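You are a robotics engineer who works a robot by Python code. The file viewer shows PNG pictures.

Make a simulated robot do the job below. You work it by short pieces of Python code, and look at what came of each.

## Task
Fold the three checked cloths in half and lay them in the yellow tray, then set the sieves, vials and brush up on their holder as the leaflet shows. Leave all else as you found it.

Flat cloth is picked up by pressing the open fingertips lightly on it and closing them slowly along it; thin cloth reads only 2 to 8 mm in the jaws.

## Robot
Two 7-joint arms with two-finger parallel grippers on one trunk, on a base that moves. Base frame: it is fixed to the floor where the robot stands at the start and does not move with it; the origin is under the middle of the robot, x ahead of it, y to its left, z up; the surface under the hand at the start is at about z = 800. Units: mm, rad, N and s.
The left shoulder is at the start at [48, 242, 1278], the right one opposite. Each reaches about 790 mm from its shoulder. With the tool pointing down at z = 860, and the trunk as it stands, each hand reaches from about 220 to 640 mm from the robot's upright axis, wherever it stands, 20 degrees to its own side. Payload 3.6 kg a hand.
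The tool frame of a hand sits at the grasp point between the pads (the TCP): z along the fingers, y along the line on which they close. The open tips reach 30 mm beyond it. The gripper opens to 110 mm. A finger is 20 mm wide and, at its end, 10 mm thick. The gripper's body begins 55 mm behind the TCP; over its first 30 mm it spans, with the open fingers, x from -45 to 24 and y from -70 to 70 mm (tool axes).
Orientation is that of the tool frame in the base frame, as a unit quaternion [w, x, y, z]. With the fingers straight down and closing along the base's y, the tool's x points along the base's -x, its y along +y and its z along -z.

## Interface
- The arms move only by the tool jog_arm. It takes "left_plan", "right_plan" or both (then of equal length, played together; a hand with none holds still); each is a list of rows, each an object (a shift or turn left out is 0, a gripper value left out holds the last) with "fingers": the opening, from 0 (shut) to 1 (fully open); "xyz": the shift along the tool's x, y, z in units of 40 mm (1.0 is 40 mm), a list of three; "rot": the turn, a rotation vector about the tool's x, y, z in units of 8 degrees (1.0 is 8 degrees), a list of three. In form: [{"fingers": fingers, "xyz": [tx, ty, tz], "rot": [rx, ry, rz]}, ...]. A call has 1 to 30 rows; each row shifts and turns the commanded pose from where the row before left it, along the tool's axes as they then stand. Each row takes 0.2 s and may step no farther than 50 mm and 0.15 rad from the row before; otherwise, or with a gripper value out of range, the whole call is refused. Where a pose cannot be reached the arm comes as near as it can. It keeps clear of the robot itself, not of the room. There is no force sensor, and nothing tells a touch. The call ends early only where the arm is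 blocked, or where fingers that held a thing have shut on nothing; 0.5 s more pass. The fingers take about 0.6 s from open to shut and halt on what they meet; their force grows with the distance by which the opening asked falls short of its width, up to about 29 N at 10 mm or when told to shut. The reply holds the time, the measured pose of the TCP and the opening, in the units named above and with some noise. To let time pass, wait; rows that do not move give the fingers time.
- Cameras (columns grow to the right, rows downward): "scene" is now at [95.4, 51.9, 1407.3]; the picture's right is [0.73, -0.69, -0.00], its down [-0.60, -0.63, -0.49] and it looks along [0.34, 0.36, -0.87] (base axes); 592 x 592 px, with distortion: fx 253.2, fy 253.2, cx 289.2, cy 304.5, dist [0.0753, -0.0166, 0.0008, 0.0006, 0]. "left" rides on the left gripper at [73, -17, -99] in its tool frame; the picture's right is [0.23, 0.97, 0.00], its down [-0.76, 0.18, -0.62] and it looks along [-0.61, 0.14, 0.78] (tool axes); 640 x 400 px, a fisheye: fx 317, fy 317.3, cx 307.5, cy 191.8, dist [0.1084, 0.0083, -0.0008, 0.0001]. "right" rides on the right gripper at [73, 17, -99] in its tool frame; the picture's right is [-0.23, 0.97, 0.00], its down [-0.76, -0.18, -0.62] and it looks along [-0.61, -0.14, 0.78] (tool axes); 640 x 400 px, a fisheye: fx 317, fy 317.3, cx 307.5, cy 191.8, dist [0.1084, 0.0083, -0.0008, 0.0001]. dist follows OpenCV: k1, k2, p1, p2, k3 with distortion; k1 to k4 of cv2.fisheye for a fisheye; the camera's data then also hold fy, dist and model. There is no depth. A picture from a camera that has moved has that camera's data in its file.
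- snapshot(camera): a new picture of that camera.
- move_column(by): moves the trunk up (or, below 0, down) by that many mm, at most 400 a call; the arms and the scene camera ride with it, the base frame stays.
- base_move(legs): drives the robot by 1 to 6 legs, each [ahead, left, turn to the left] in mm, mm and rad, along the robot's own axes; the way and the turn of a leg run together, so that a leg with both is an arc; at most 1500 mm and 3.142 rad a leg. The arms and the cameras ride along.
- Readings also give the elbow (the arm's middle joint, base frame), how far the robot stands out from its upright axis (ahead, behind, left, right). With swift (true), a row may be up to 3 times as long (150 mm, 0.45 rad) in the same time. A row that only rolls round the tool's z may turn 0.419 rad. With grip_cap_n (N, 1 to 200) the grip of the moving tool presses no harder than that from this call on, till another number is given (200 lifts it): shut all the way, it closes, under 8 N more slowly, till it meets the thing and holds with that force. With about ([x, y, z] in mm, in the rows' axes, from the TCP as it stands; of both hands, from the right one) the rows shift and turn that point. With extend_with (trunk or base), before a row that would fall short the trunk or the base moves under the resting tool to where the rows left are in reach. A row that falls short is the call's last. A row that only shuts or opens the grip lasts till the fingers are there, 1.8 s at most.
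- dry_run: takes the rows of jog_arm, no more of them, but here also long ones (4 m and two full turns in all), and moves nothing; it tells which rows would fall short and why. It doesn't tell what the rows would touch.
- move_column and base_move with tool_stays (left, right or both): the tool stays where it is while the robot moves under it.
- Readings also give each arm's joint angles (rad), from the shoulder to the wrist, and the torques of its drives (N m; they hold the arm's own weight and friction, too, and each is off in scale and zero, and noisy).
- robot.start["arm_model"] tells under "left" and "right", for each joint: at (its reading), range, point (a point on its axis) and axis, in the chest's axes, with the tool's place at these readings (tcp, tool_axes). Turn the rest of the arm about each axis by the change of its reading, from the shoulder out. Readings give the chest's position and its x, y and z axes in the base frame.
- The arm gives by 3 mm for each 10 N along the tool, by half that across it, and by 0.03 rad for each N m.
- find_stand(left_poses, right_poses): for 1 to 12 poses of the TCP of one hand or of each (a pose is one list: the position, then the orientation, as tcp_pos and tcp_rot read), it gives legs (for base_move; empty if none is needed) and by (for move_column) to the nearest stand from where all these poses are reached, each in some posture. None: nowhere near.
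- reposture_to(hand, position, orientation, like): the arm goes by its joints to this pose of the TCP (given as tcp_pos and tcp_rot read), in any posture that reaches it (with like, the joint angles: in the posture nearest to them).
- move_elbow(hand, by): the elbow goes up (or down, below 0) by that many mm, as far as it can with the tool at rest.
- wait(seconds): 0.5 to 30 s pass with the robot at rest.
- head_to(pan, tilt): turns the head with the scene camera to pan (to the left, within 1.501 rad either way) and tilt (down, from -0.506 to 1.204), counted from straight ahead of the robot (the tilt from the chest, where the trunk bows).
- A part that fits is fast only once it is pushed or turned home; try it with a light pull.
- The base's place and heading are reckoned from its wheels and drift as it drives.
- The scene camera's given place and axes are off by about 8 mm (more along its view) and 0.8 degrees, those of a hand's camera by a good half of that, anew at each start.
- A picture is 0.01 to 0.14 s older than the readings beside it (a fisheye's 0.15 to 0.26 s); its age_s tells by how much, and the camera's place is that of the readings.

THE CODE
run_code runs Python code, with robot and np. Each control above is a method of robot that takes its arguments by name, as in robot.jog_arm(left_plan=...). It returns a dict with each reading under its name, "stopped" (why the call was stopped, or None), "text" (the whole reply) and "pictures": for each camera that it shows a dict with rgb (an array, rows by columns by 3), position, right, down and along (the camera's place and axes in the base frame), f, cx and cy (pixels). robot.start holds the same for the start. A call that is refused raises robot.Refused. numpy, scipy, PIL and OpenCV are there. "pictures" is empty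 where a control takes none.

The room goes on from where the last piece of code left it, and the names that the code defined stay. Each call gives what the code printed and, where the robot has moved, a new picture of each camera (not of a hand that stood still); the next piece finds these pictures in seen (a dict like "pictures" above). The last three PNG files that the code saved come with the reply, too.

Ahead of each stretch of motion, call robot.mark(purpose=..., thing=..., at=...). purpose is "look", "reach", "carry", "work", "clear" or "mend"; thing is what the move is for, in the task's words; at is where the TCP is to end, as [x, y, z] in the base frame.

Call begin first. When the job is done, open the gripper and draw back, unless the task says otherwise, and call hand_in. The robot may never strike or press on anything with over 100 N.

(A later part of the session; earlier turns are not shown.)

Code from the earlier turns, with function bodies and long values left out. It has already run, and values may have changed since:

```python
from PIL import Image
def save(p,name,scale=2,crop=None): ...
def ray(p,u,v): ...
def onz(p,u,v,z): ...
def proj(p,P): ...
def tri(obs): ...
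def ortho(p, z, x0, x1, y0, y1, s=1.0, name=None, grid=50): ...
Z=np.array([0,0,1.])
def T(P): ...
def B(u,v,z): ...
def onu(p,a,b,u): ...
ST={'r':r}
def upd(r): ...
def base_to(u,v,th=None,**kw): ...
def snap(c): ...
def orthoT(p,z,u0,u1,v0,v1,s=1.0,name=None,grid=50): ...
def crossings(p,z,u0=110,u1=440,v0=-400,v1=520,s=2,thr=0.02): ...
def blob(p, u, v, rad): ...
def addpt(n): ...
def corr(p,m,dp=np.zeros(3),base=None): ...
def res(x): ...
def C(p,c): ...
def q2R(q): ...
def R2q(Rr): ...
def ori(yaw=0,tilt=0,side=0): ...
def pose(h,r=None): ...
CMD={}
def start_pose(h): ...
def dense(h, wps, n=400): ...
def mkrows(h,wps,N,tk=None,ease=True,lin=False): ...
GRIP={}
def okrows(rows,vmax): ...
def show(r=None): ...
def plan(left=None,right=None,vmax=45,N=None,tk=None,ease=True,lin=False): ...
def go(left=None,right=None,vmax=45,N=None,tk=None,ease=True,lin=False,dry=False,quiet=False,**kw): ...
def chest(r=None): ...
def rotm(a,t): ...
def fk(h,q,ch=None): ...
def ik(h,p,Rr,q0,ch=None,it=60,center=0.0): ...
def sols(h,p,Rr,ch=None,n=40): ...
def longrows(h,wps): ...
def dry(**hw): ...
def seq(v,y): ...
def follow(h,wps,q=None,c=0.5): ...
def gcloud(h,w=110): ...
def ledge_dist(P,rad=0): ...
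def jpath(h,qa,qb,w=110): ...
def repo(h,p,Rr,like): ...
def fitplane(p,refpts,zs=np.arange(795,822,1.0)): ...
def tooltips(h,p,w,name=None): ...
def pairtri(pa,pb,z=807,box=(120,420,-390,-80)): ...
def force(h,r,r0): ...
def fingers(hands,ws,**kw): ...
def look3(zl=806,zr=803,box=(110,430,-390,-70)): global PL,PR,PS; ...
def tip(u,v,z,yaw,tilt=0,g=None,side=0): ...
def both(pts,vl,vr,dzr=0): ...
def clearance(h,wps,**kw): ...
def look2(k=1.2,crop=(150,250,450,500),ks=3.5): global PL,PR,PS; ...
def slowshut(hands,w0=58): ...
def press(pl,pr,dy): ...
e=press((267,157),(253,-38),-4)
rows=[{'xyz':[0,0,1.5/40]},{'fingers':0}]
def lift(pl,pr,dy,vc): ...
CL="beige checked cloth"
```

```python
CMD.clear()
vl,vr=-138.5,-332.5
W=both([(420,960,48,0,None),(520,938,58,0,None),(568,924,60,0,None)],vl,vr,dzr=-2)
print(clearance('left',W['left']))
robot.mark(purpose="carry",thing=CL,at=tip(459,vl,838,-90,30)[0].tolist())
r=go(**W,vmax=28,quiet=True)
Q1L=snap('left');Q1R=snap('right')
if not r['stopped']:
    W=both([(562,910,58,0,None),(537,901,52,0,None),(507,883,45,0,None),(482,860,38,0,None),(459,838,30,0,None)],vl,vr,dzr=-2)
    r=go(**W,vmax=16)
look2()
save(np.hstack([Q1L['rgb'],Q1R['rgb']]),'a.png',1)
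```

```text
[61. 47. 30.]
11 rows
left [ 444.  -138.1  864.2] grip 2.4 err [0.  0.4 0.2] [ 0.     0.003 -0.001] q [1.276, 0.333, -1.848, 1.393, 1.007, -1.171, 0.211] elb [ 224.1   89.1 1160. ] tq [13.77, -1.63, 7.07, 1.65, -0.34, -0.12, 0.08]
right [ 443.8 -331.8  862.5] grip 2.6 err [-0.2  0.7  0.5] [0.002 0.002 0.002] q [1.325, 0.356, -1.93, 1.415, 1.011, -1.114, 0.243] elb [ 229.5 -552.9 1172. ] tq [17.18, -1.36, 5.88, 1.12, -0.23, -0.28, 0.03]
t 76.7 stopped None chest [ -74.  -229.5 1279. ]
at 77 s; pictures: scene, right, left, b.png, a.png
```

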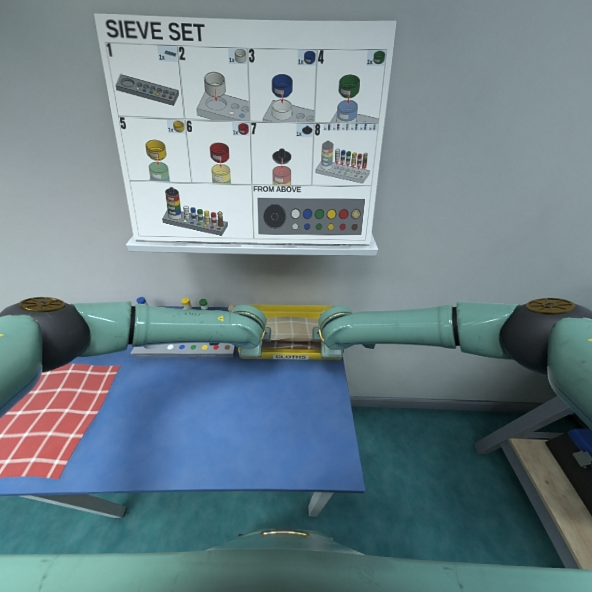

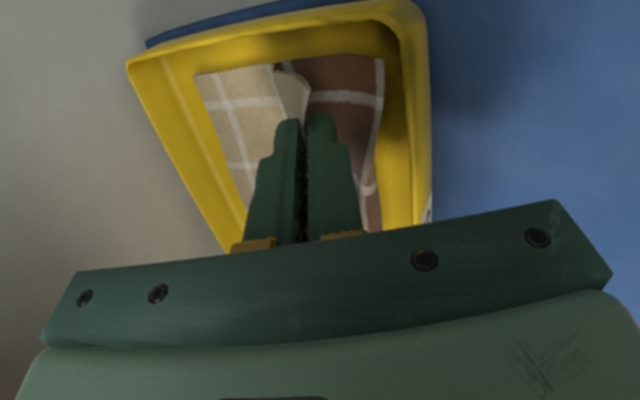

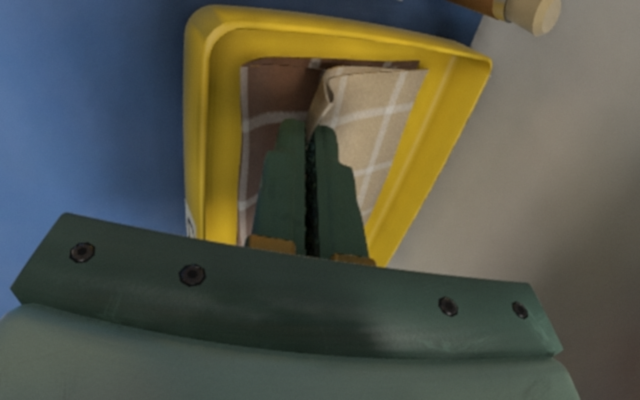

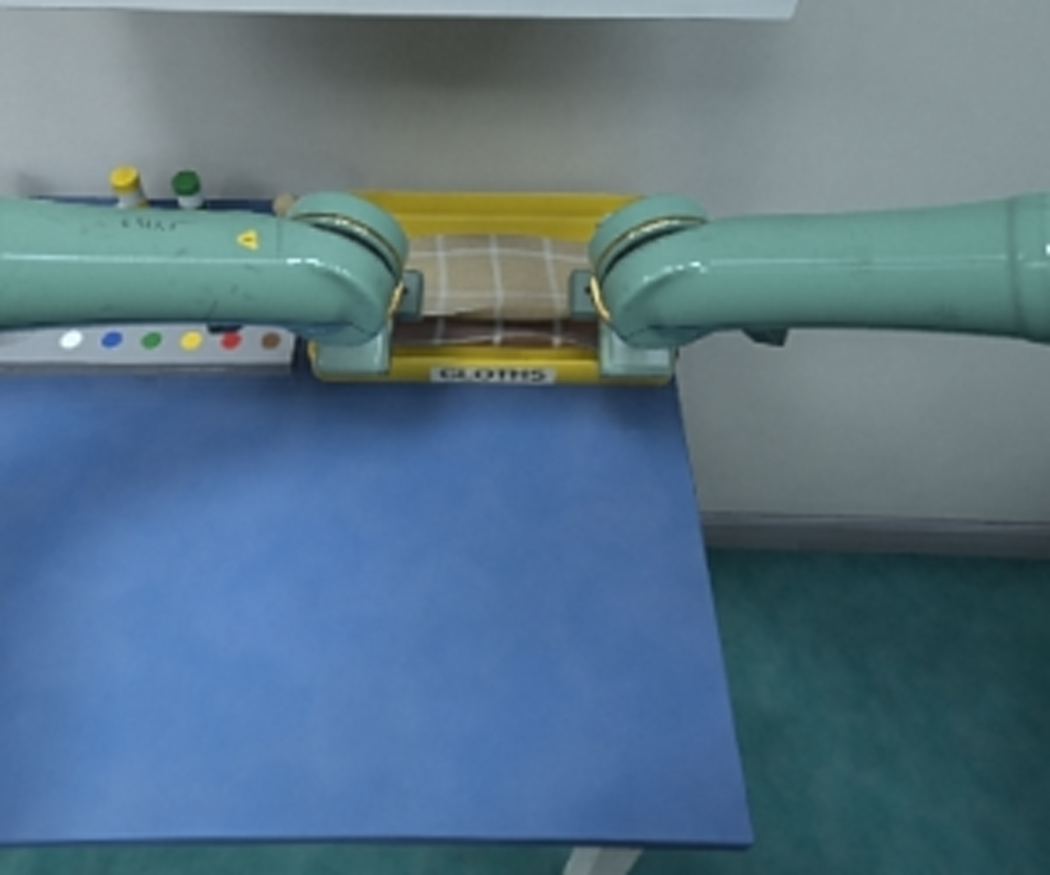

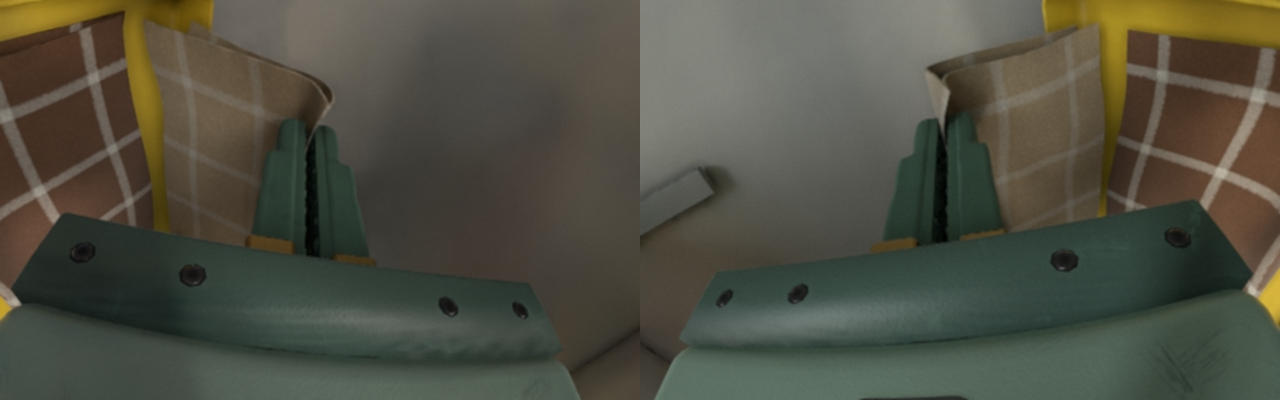

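```python
def release(vl,vr,u,z,last=(266,895,0,0,58)):
    robot.mark(purpose="clear",thing=CL,at=B(last[0],vl,last[1]+30).tolist())
    r=fingers(['left','right'],[16])
    W=both([(u-14,z+20,28,0,18),(u-50,z+55,20,0,30),last],vl,vr)
    r=go(**W,vmax=35,tk=[.2,.45,1])
    look2()
    save(np.hstack([PL['rgb'][60:310,410:640],PR['rgb'][40:290,0:230]]),'a.png',3)
    a=orthoT(C(PL,'left'),815,380,630,-400,-70,2);b=orthoT(C(PR,'right'),812,380,630,-400,-70,2)
    Image.fromarray(np.hstack([a,b])).save('c.png')
release(vl,vr,459,838)
```

```text
left [ 444.1 -138.   864.2] grip 15.6 err [0.1 0.5 0.2] [ 0.     0.003 -0.001] q [1.276, 0.333, -1.848, 1.393, 1.007, -1.171, 0.209] elb [ 224.1   89.1 1160. ] tq [13.23, -1.97, 7.18, 1.68, -0.34, -0.16, 0.06]
right [ 443.7 -332.6  862.6] grip 15.6 err [-0.3 -0.1  0.6] [0.001 0.004 0.002] q [1.325, 0.358, -1.93, 1.419, 1.011, -1.115, 0.243] elb [ 229.3 -553.7 1172.1] tq [17.21, -0.7, 5.81, 1.22, -0.27, -0.22, 0.02]
t 78.1 stopped None chest [ -73.9 -229.5 1279. ]
8 rows
left [ 265.8 -138.2  925.4] grip 57.8 err [-0.2  0.3  0.4] [-0.003  0.     0.   ] q [1.438, 0.482, -1.874, 1.932, 1.681, -1.508, 0.394] elb [ 225.5  132.8 1210.1] tq [11.49, -2.01, 7.27, 2.23, -0.01, -0.09, 0.16]
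right [ 266.  -332.5  925.7] grip 58.1 err [-0.   0.   0.7] [ 0.002 -0.003 -0.003] q [1.508, 0.506, -1.958, 1.958, 1.672, -1.422, 0.377] elb [ 227.6 -597.4 1227. ] tq [14.36, -1.09, 6.01, 1.91, 0.15, -0.14, 0.04]
t 80.8 stopped None chest [ -74.2 -229.5 1279.7]
at 81 s; pictures: scene, right, left, b.png, a.png, c.png
```

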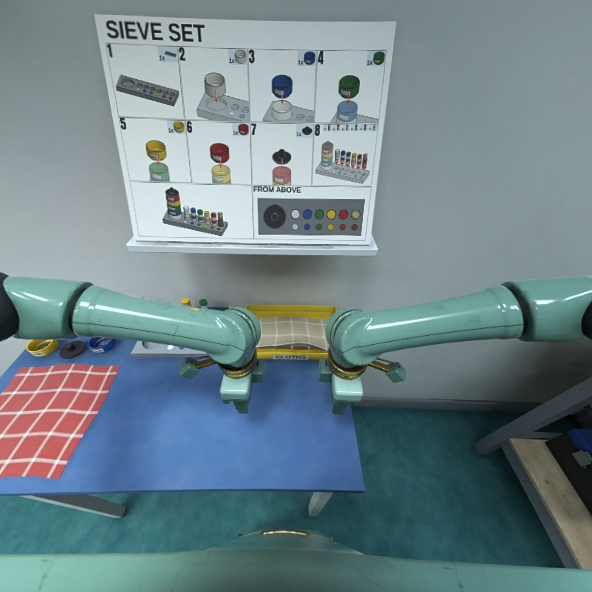

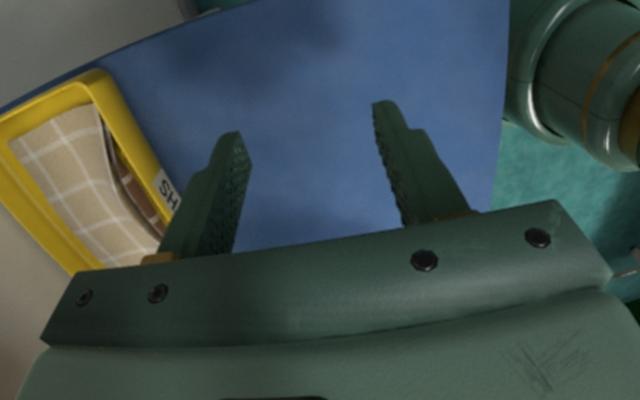

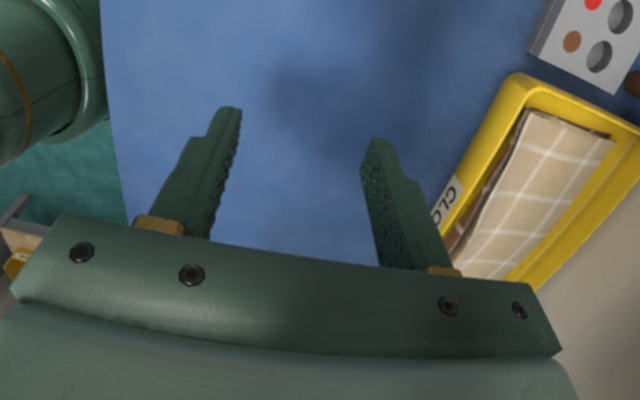

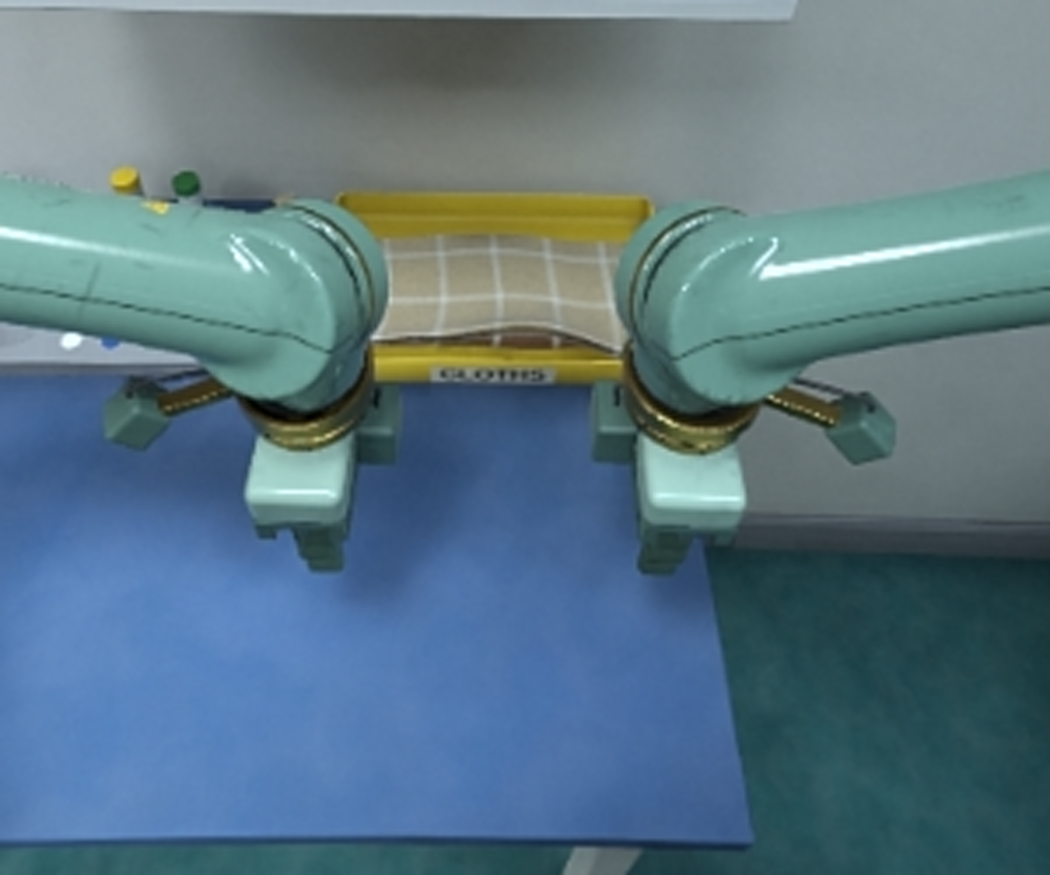

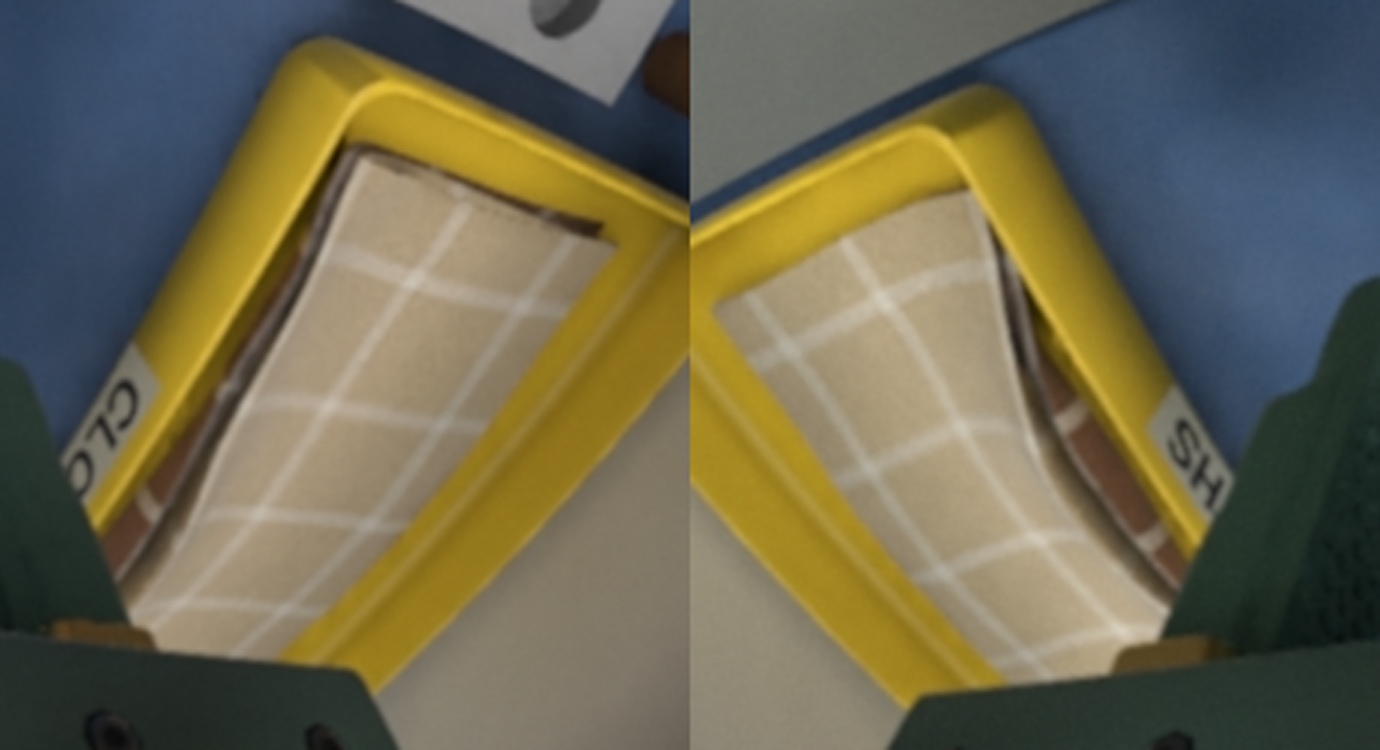

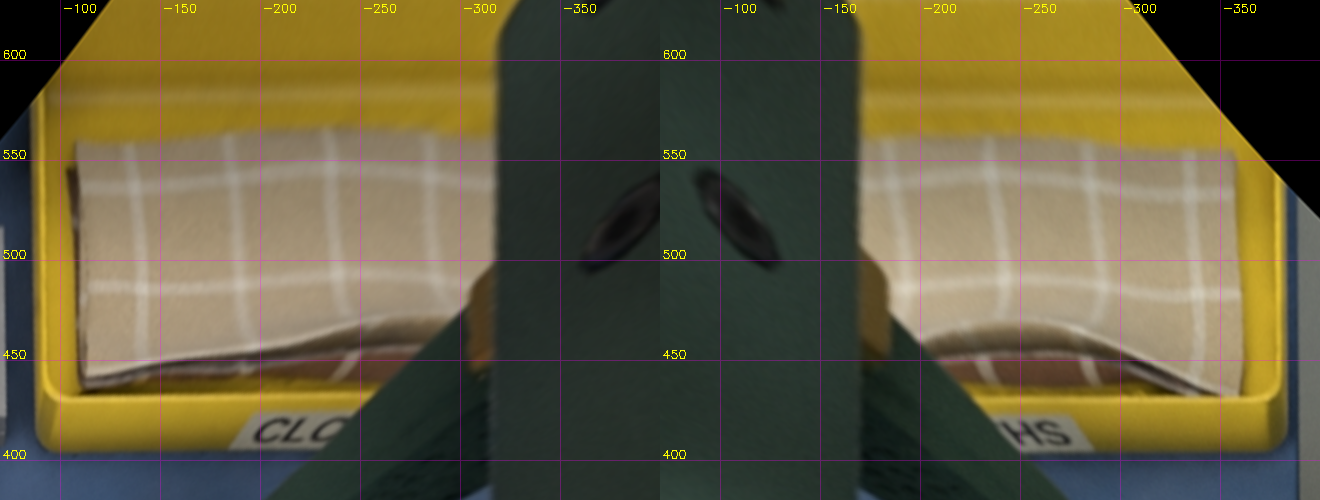

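```python
def avg(c,n=4):
    ps=[snap(c) for _ in range(n)]; p=dict(ps[0]); p['rgb']=np.mean([q['rgb'].astype(float) for q in ps],0).round().astype(np.uint8); return p
AL=C(avg('left'),'left');AR=C(avg('right'),'right');AS=C(avg('scene'),'scene')
rows=[]
for z in (820,830,840):
    rows.append(np.hstack([orthoT(p,z,410,500,-320,-160,3,None,20) for p in (AL,AS,AR)]))
im=np.vstack(rows).astype(float); im=np.clip((im-60)*1.8,0,255).astype(np.uint8)
Image.fromarray(im).save('a.png')
```

```text
at 81 s; pictures: a.png
```

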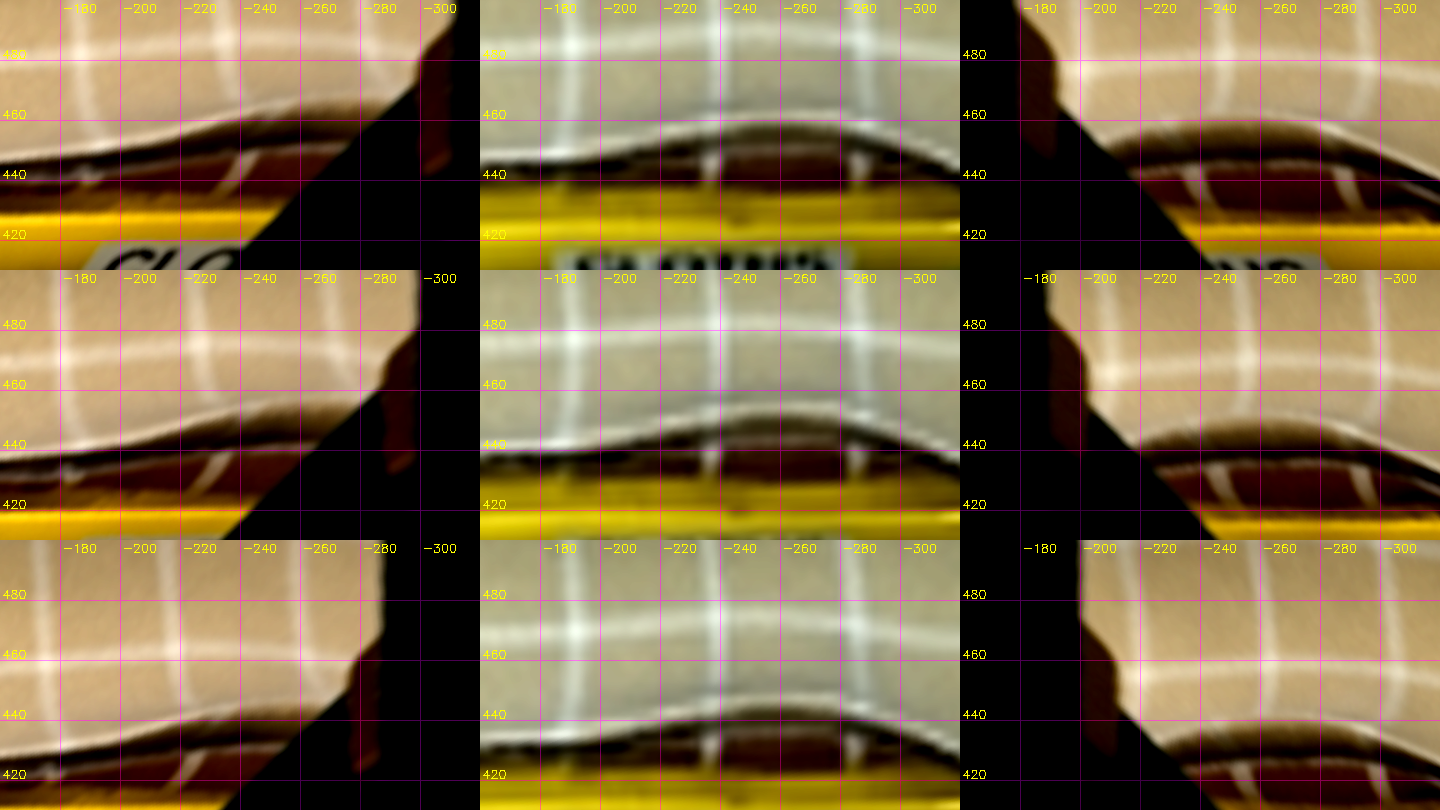

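```python
CL="red checked cloth"
robot.mark(purpose="reach",thing=CL,at=B(266,437,925).tolist())
r=base_to(-100,343); CMD.clear(); show()
look3(zl=806,zr=803,box=(110,430,180,500))
```

```text
leg [ 4.91900e+00  5.74128e+02 -5.00000e-03] None [-170.1, 312.7, 0.235]
left [270.1 438.8 925.5] grip 57.8  q [1.438, 0.482, -1.874, 1.932, 1.681, -1.508, 0.394] elb [ 228.   709.3 1209.9] tq [11.25, -1.63, 7.27, 2.5, -0.06, 0.01, 0.06]
right [272.2 244.6 925.8] grip 58.1  q [1.508, 0.506, -1.958, 1.958, 1.672, -1.422, 0.377] elb [ 236.1  -21.2 1227.1] tq [14.42, -0.86, 5.92, 1.72, 0.17, -0.15, 0.07]
t 84.8 stopped None chest [ -68.8  345.2 1279.9]
at 85 s; pictures: scene, right, left, a.png, b.png, c.png
```

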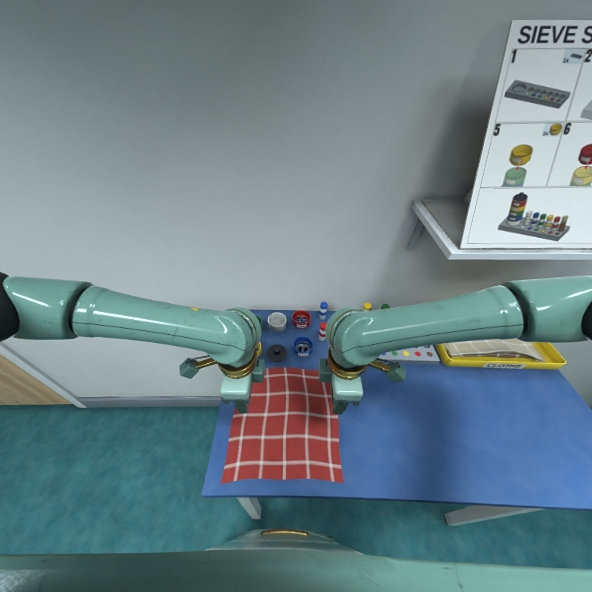

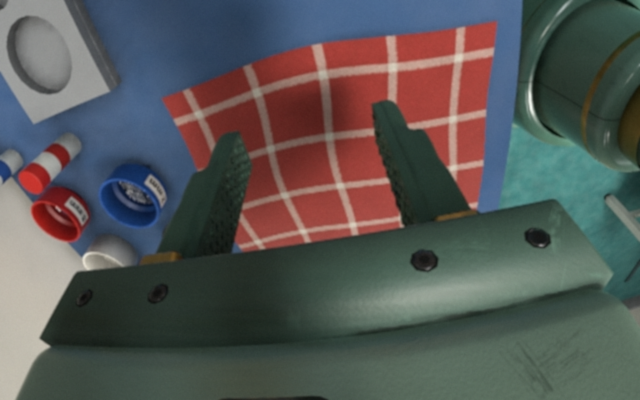

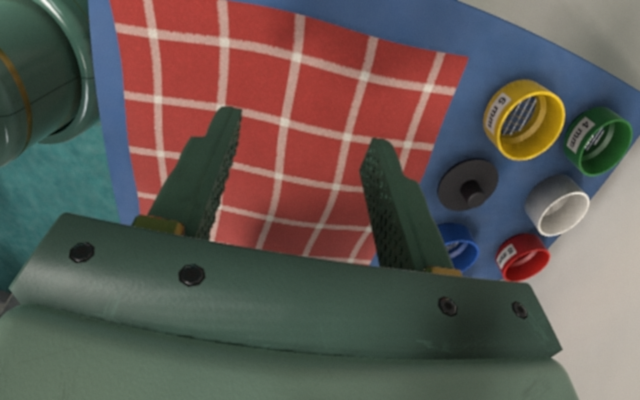

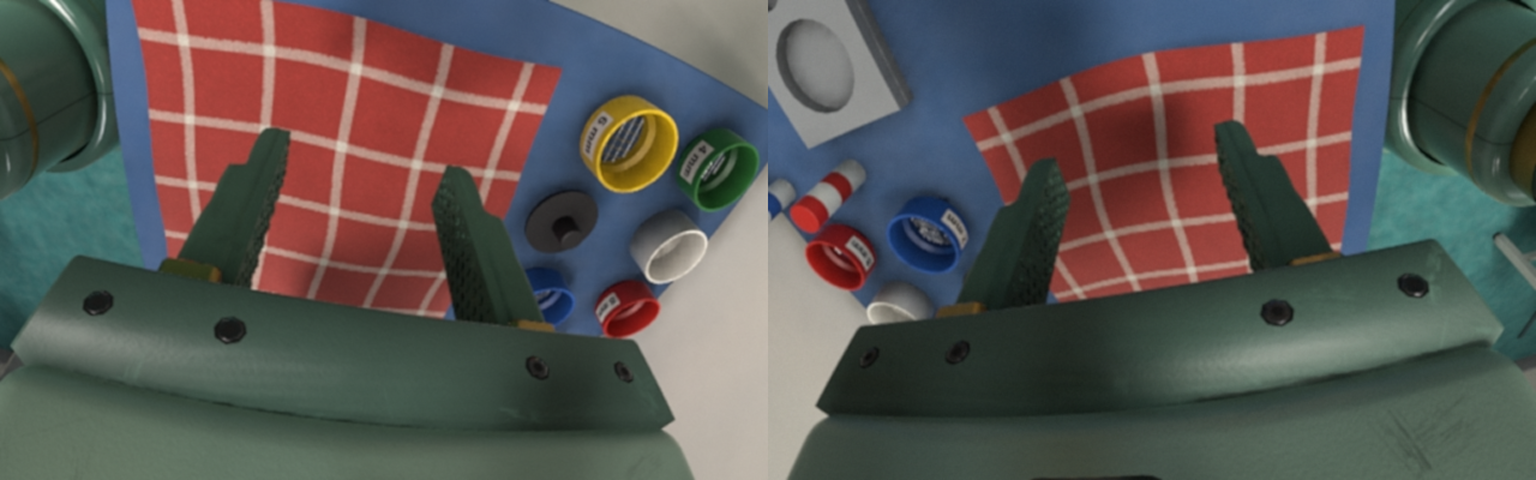

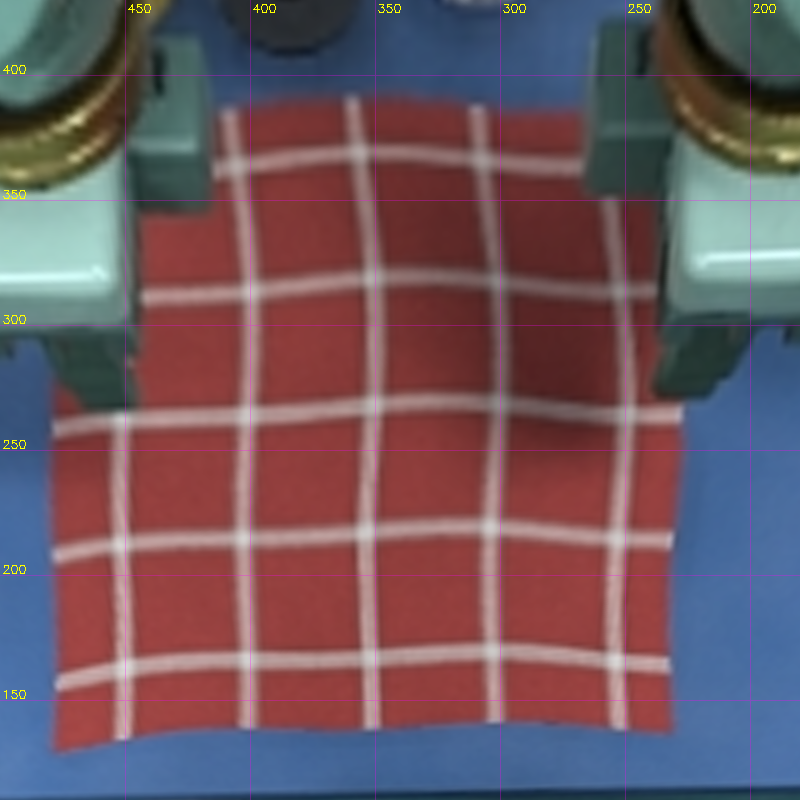

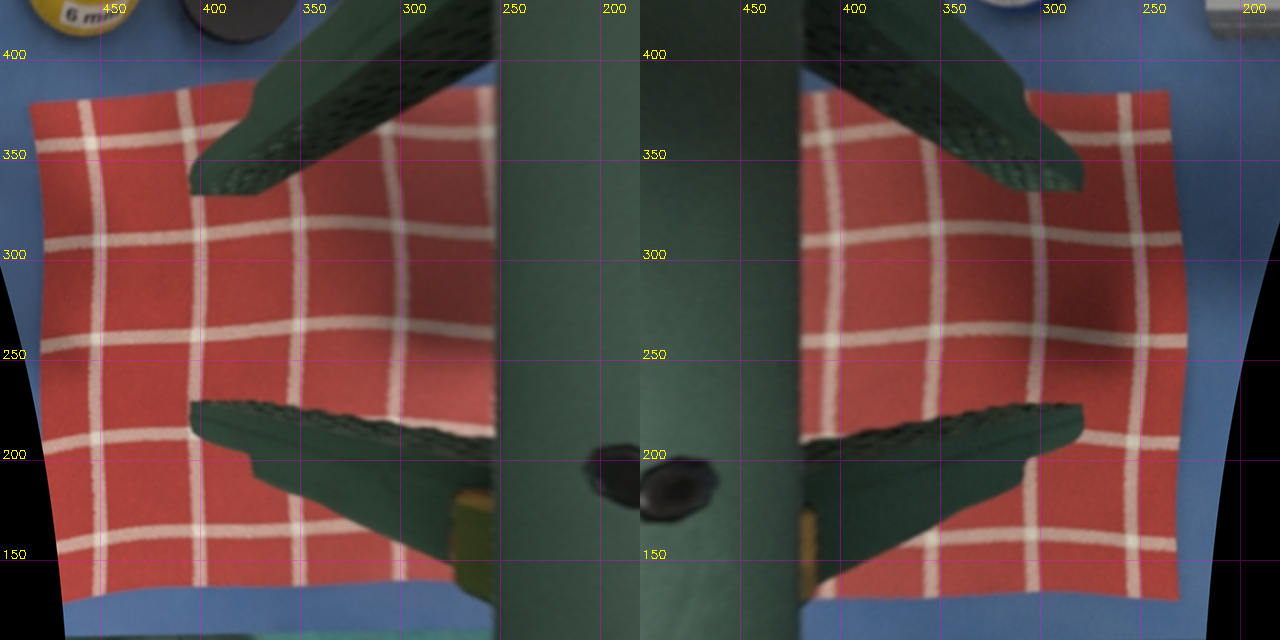

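```python
HOVRED=(PL,PR,PS)
robot.mark(purpose="reach",thing=CL,at=B(256,451,833).tolist())
e=press((256,451),(258.5,255),0.5)
if min(e)>1.2 and max(e)<3.8:
    robot.mark(purpose="work",thing=CL,at=B(256,451,833).tolist())
    r=slowshut(['left','right'])
    if r['stopped']:
        w=min(r['left_grip_width'],r['right_grip_width'])
        rows=[{'xyz':[0,0,2/40]}]+[{'fingers':float(a/110),'xyz':[0,0,0.0005*(-1)**i]} for i,a in enumerate(np.arange(w-5,12,-5))]+[{'fingers':0}]
        r=upd(robot.jog_arm(left_plan=rows,right_plan=rows)); GRIP.update(left=0,right=0); CMD.clear(); show()
        for h in('left','right'):
            p,Rr=pose(h); CMD[h]=(p-Z*2,Rr)
look3(box=(110,430,180,500))
```

```text
7 rows
left [256.2 450.7 834.5] grip 57.8 err [ 0.2 -0.3  1.9] [-0.004  0.002  0.001] q [1.234, 0.471, -1.922, 1.787, 1.442, -1.368, 0.307] elb [ 208.   706.6 1152.9] tq [9.03, -2.2, 5.82, 2.24, -0.11, 0.15, 0.09]
right [258.4 254.3 831.3] grip 57.8 err [-0.1 -0.7  2.2] [ 0.003 -0.003 -0.002] q [1.286, 0.419, -2.0, 1.765, 1.445, -1.3, 0.337] elb [ 226.1    3.6 1163.1] tq [10.96, -1.73, 3.94, 2.15, 0.31, 0.1, 0.08]
t 86.5 stopped None chest [ -70.   344.6 1279.8]
lag [np.float64(1.8999999999999773), np.float64(2.199999999999818)]
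left [257.  449.5 834.6] grip 2.4 err [ 1.  -1.5  2. ] [-0.006  0.001 -0.002] q [1.234, 0.469, -1.92, 1.787, 1.44, -1.367, 0.304] elb [ 208.9  706.5 1152. ] tq [8.79, -1.15, 4.6, 2.35, 0.03, -0.19, 0.07]
right [258.7 256.  831.4] grip 2.4 err [0.2 1.  2.3] [ 0.001 -0.002  0.004] q [1.286, 0.415, -1.998, 1.763, 1.45, -1.302, 0.328] elb [ 227.5    4.2 1163.1] tq [11.48, -0.28, 2.77, 1.98, 0.45, -0.41, 0.06]
t 92.5 stopped None chest [ -69.5  344.6 1279.6]
at 93 s; pictures: scene, right, left, a.png, b.png, c.png
```

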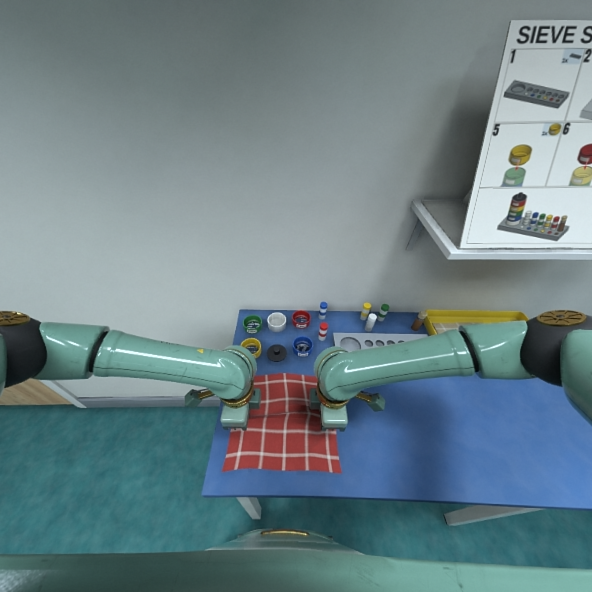

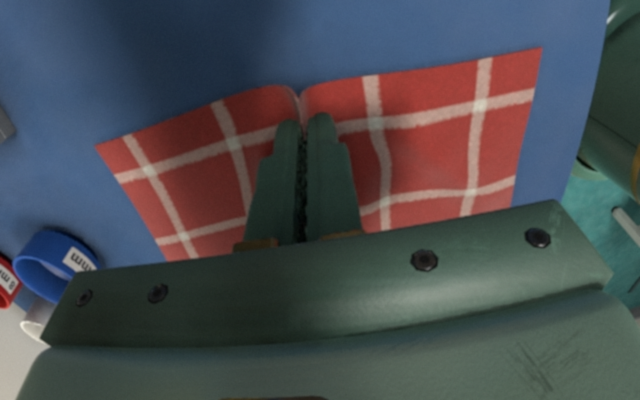

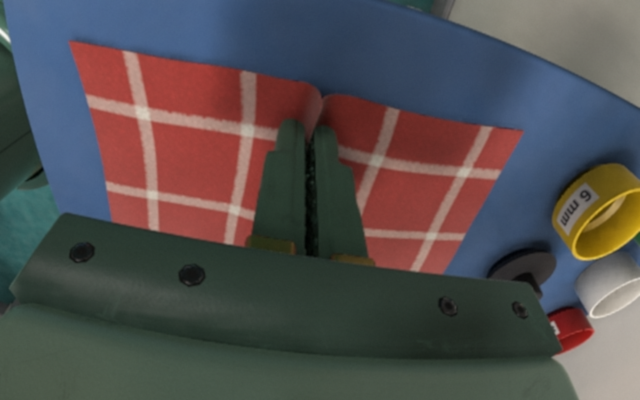

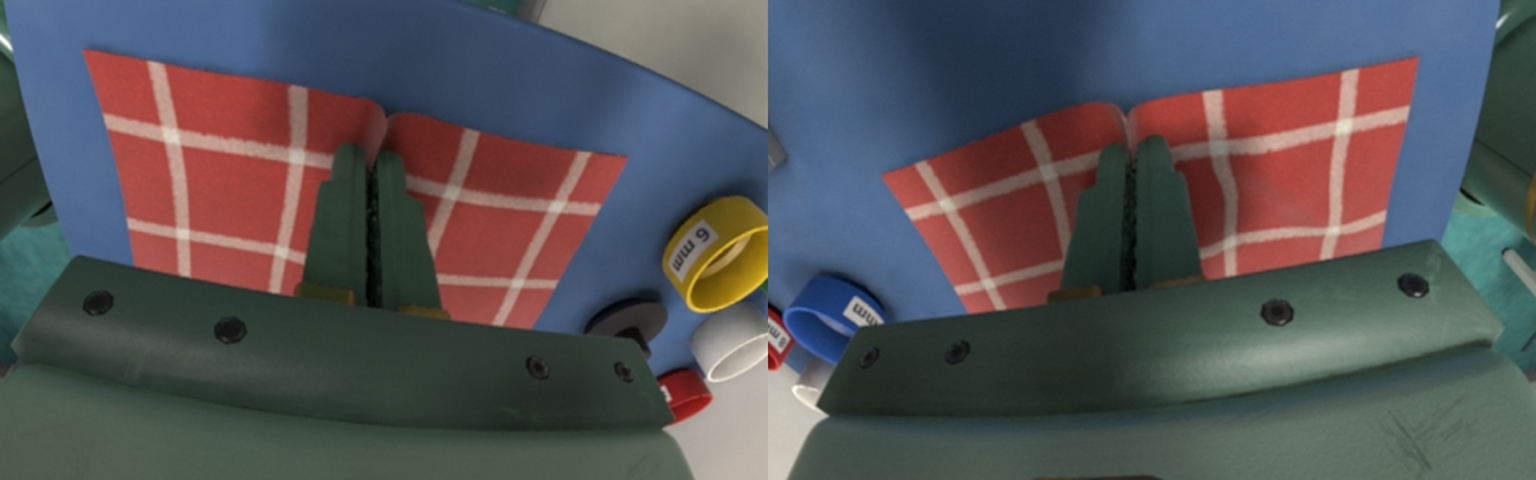

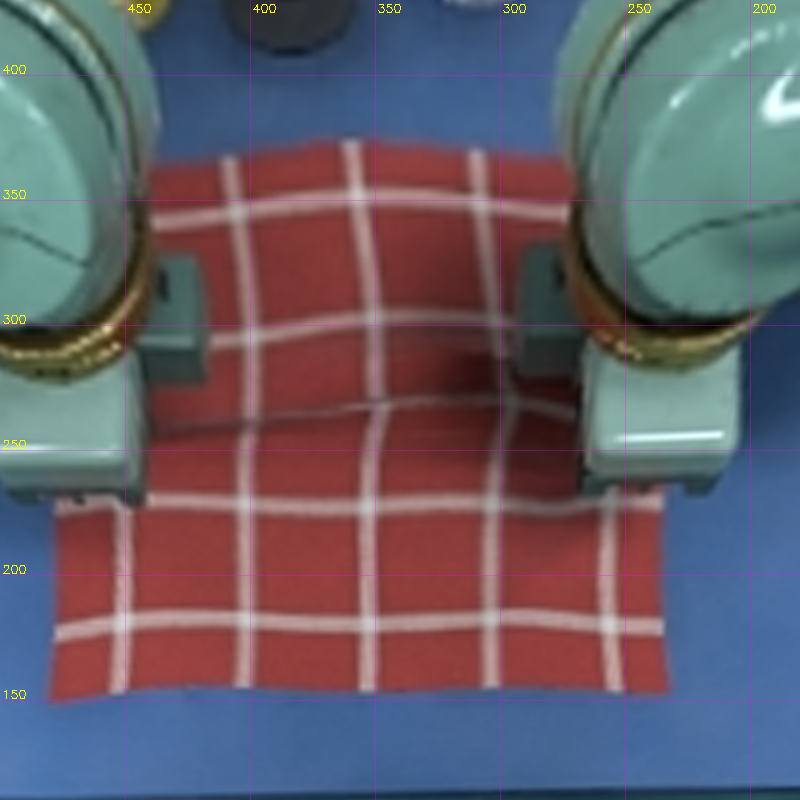

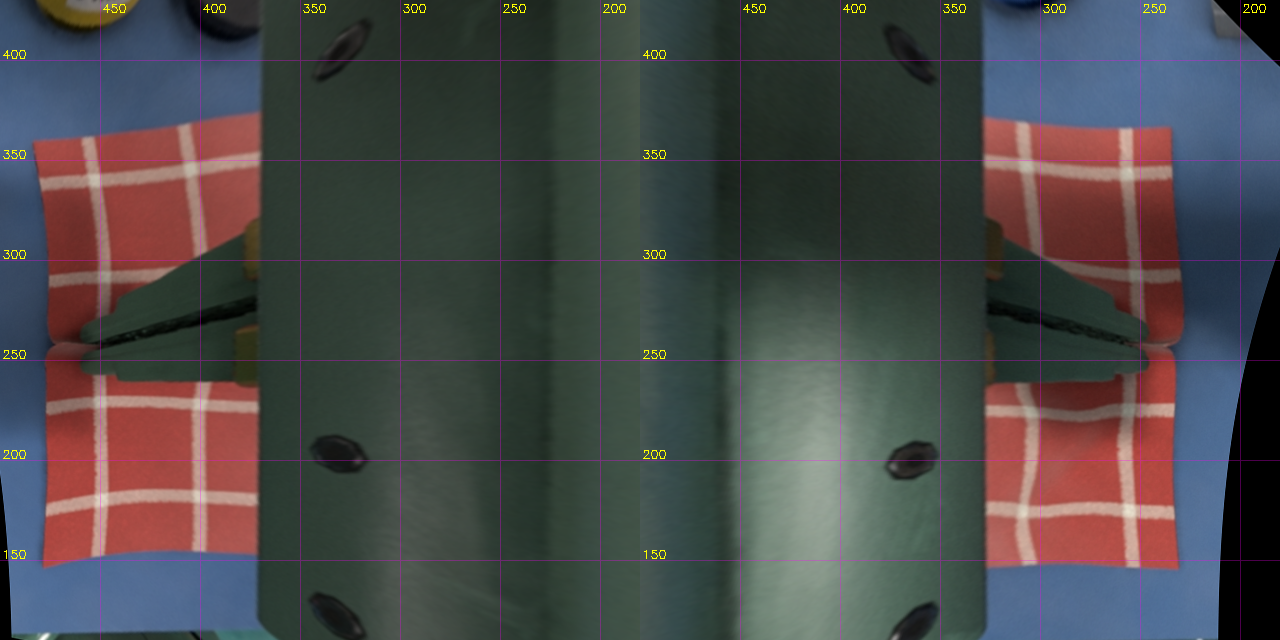

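```python
half=lift((257,449.3),(258.7,256.3),0.5,341)
if min(ST['r']['left_grip_width'],ST['r']['right_grip_width'])>1.5:
    robot.mark(purpose="carry",thing=CL,at=B(304,-139,983).tolist())
    r=base_to(-100,-231); CMD.clear(); show()
look2()
orthoT(C(PS,'scene'),838,380,630,-420,-50,3,'a.png');
```

```text
13 rows
left [303.4 437.6 982.9] grip 2.4 err [-0.4  0.1  0.1] [-0.003  0.003  0.004] q [1.543, 0.504, -1.883, 2.131, 1.396, -1.635, 0.679] elb [ 230.5  715.9 1239.9] tq [10.66, -1.09, 7.04, 2.28, -0.3, -0.31, 0.09]
right [303.  244.1 981. ] grip 2.2 err [-0.8 -0.4  0.2] [0.001 0.004 0.004] q [1.611, 0.531, -1.967, 2.161, 1.374, -1.564, 0.691] elb [ 236.6  -28.5 1257.1] tq [13.78, -0.27, 5.9, 1.4, -0.19, -0.46, 0.0]
t 96.1 stopped None chest [ -68.9  344.5 1279.7]
leg [-6.64800e+00 -5.73137e+02 -1.40000e-02] None [-44.1, -259.9, 0.226]
left [ 301.6 -152.4  982.6] grip 2.4  q [1.543, 0.503, -1.887, 2.133, 1.389, -1.644, 0.688] elb [ 229.9  124.7 1239.9] tq [10.79, -1.03, 7.28, 2.11, -0.32, -0.33, 0.05]
right [ 301.3 -346.4  981.3] grip 2.2  q [1.611, 0.531, -1.967, 2.159, 1.374, -1.564, 0.689] elb [ 234.  -619.5 1257.1] tq [14.71, -0.47, 5.55, 1.36, -0.09, -0.62, 0.07]
t 100.4 stopped None chest [ -70.9 -244.5 1279.8]
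at 101 s; pictures: scene, right, left, b.png, a.png
```

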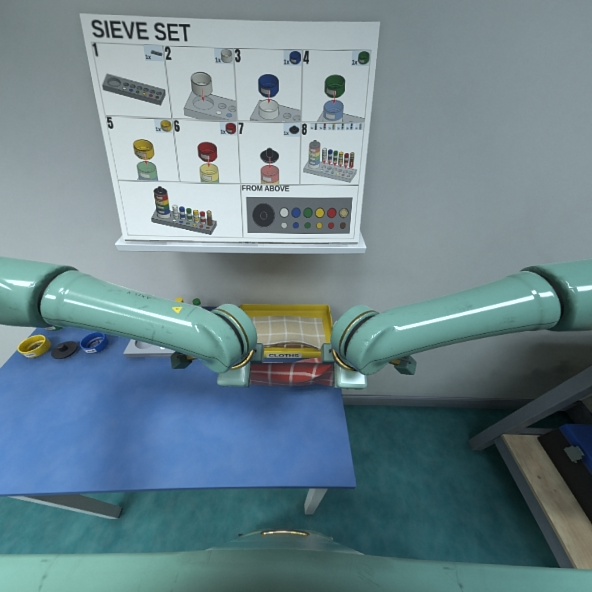

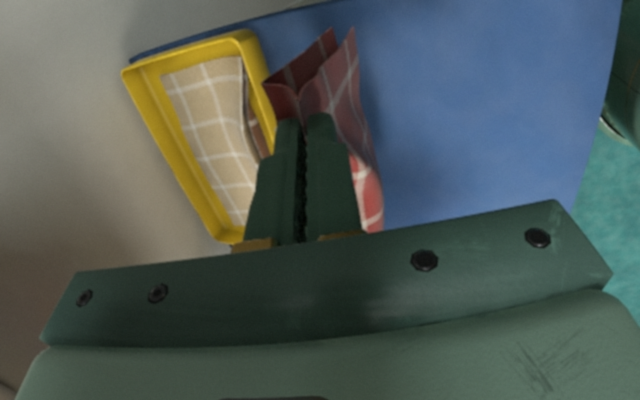

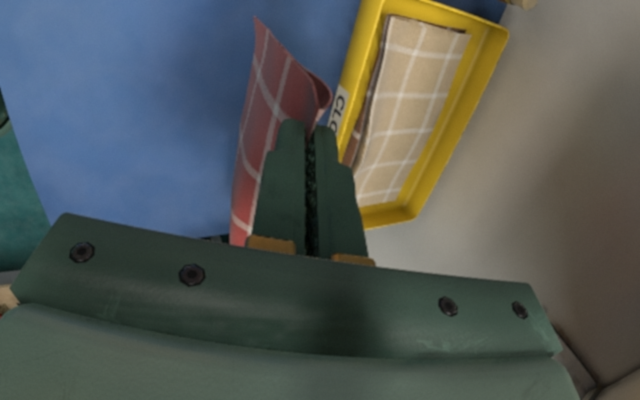

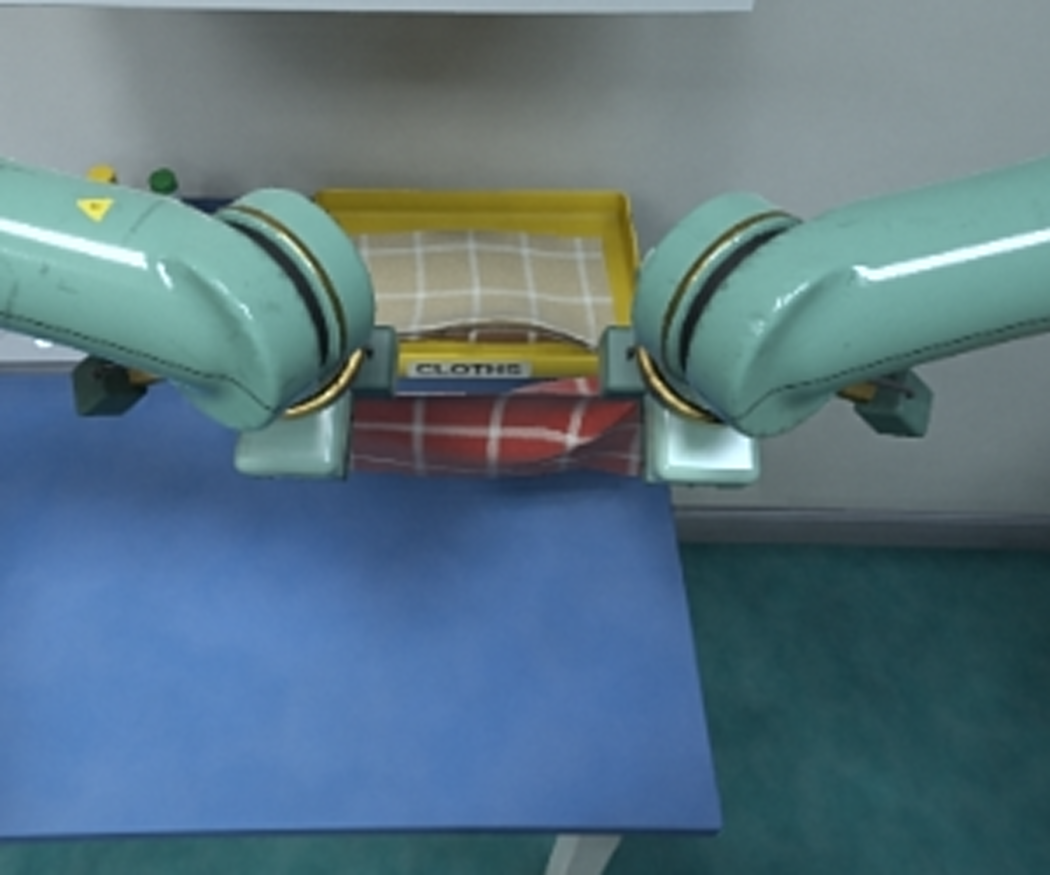

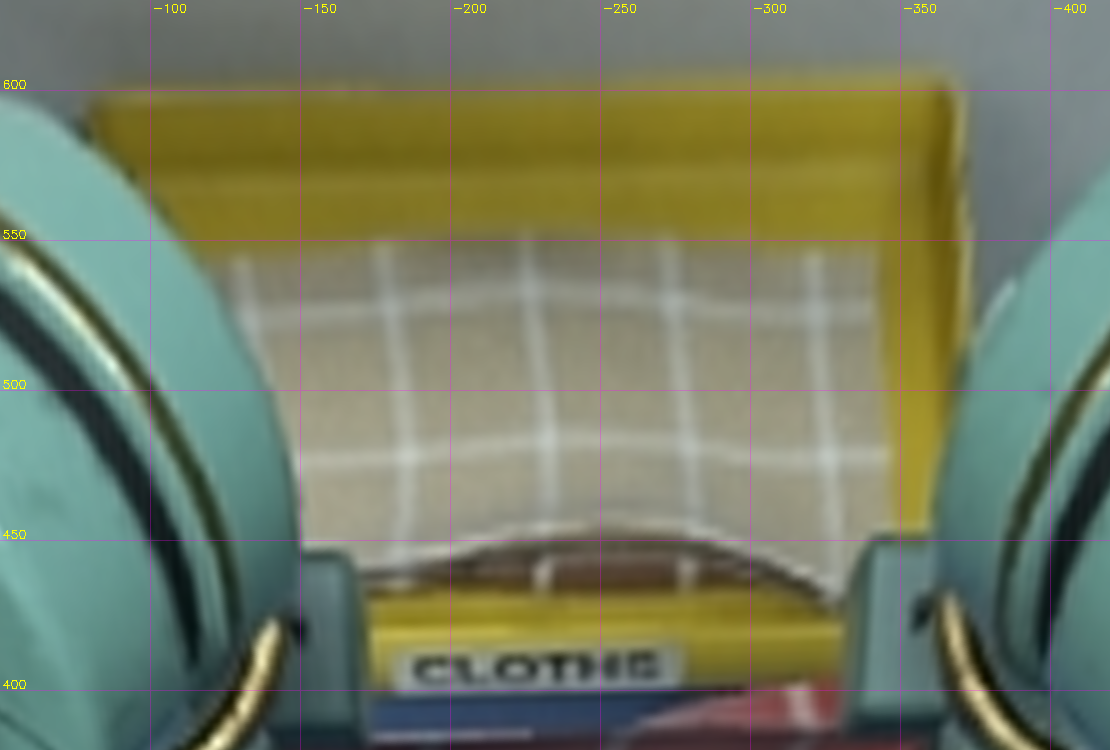

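```python
CMD.clear()
vl,vr=-132.5,-326.0
def both2(pts,vl,vr,dul,dur,dzr=-2):
    return dict(left=[tip(u+dul,vl,z,-90,t,g) for u,z,t,dv,g in pts],right=[tip(u+dur,vr,z+dzr,90,t,g) for u,z,t,dv,g in pts])
W=both2([(420,962,48,0,None),(520,940,58,0,None),(569,925,60,0,None)],vl,vr,7,9)
print(clearance('left',W['left']))
rr=robot.dry_run(**{h+'_plan':o[0] for h,o in plan(**W,vmax=28).items()}); print(rr['text'])
if 'every row' in rr['text']:
    robot.mark(purpose="carry",thing=CL,at=tip(464,vl,841,-90,30)[0].tolist())
    r=go(**W,vmax=28,quiet=True)
    Q1L=snap('left');Q1R=snap('right')
    if not r['stopped']:
        W=both2([(563,911,58,0,None),(537,902,52,0,None),(507,885,45,0,None),(481,863,38,0,None),(457,841,30,0,None)],vl,vr,7,9)
        r=go(**W,vmax=16)
    look2()
    save(np.hstack([Q1L['rgb'],Q1R['rgb']]),'a.png',1)
```

```text
[58. 43. 22.]
every row is in reach
11 rows
left [ 449.1 -133.6  867.9] grip 2.4 err [ 0.1 -1.1  0.9] [ 0.001 -0.002 -0.002] q [1.405, 0.339, -2.042, 1.424, 1.033, -1.045, 0.276] elb [ 236.7   78.  1191.9] tq [13.72, -0.86, 6.6, 0.73, -0.26, -0.24, 0.08]
right [ 450.5 -326.   865.3] grip 2.2 err [-0.5  0.   0.3] [ 0.003 -0.002  0.002] q [1.426, 0.257, -2.093, 1.377, 1.065, -1.037, 0.337] elb [ 248.1 -538.5 1196.1] tq [17.3, -0.38, 5.24, 0.07, -0.14, -0.33, 0.02]
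t 108.6 stopped None chest [ -71.1 -245.1 1279.8]
at 109 s; pictures: scene, right, left, b.png, a.png
```

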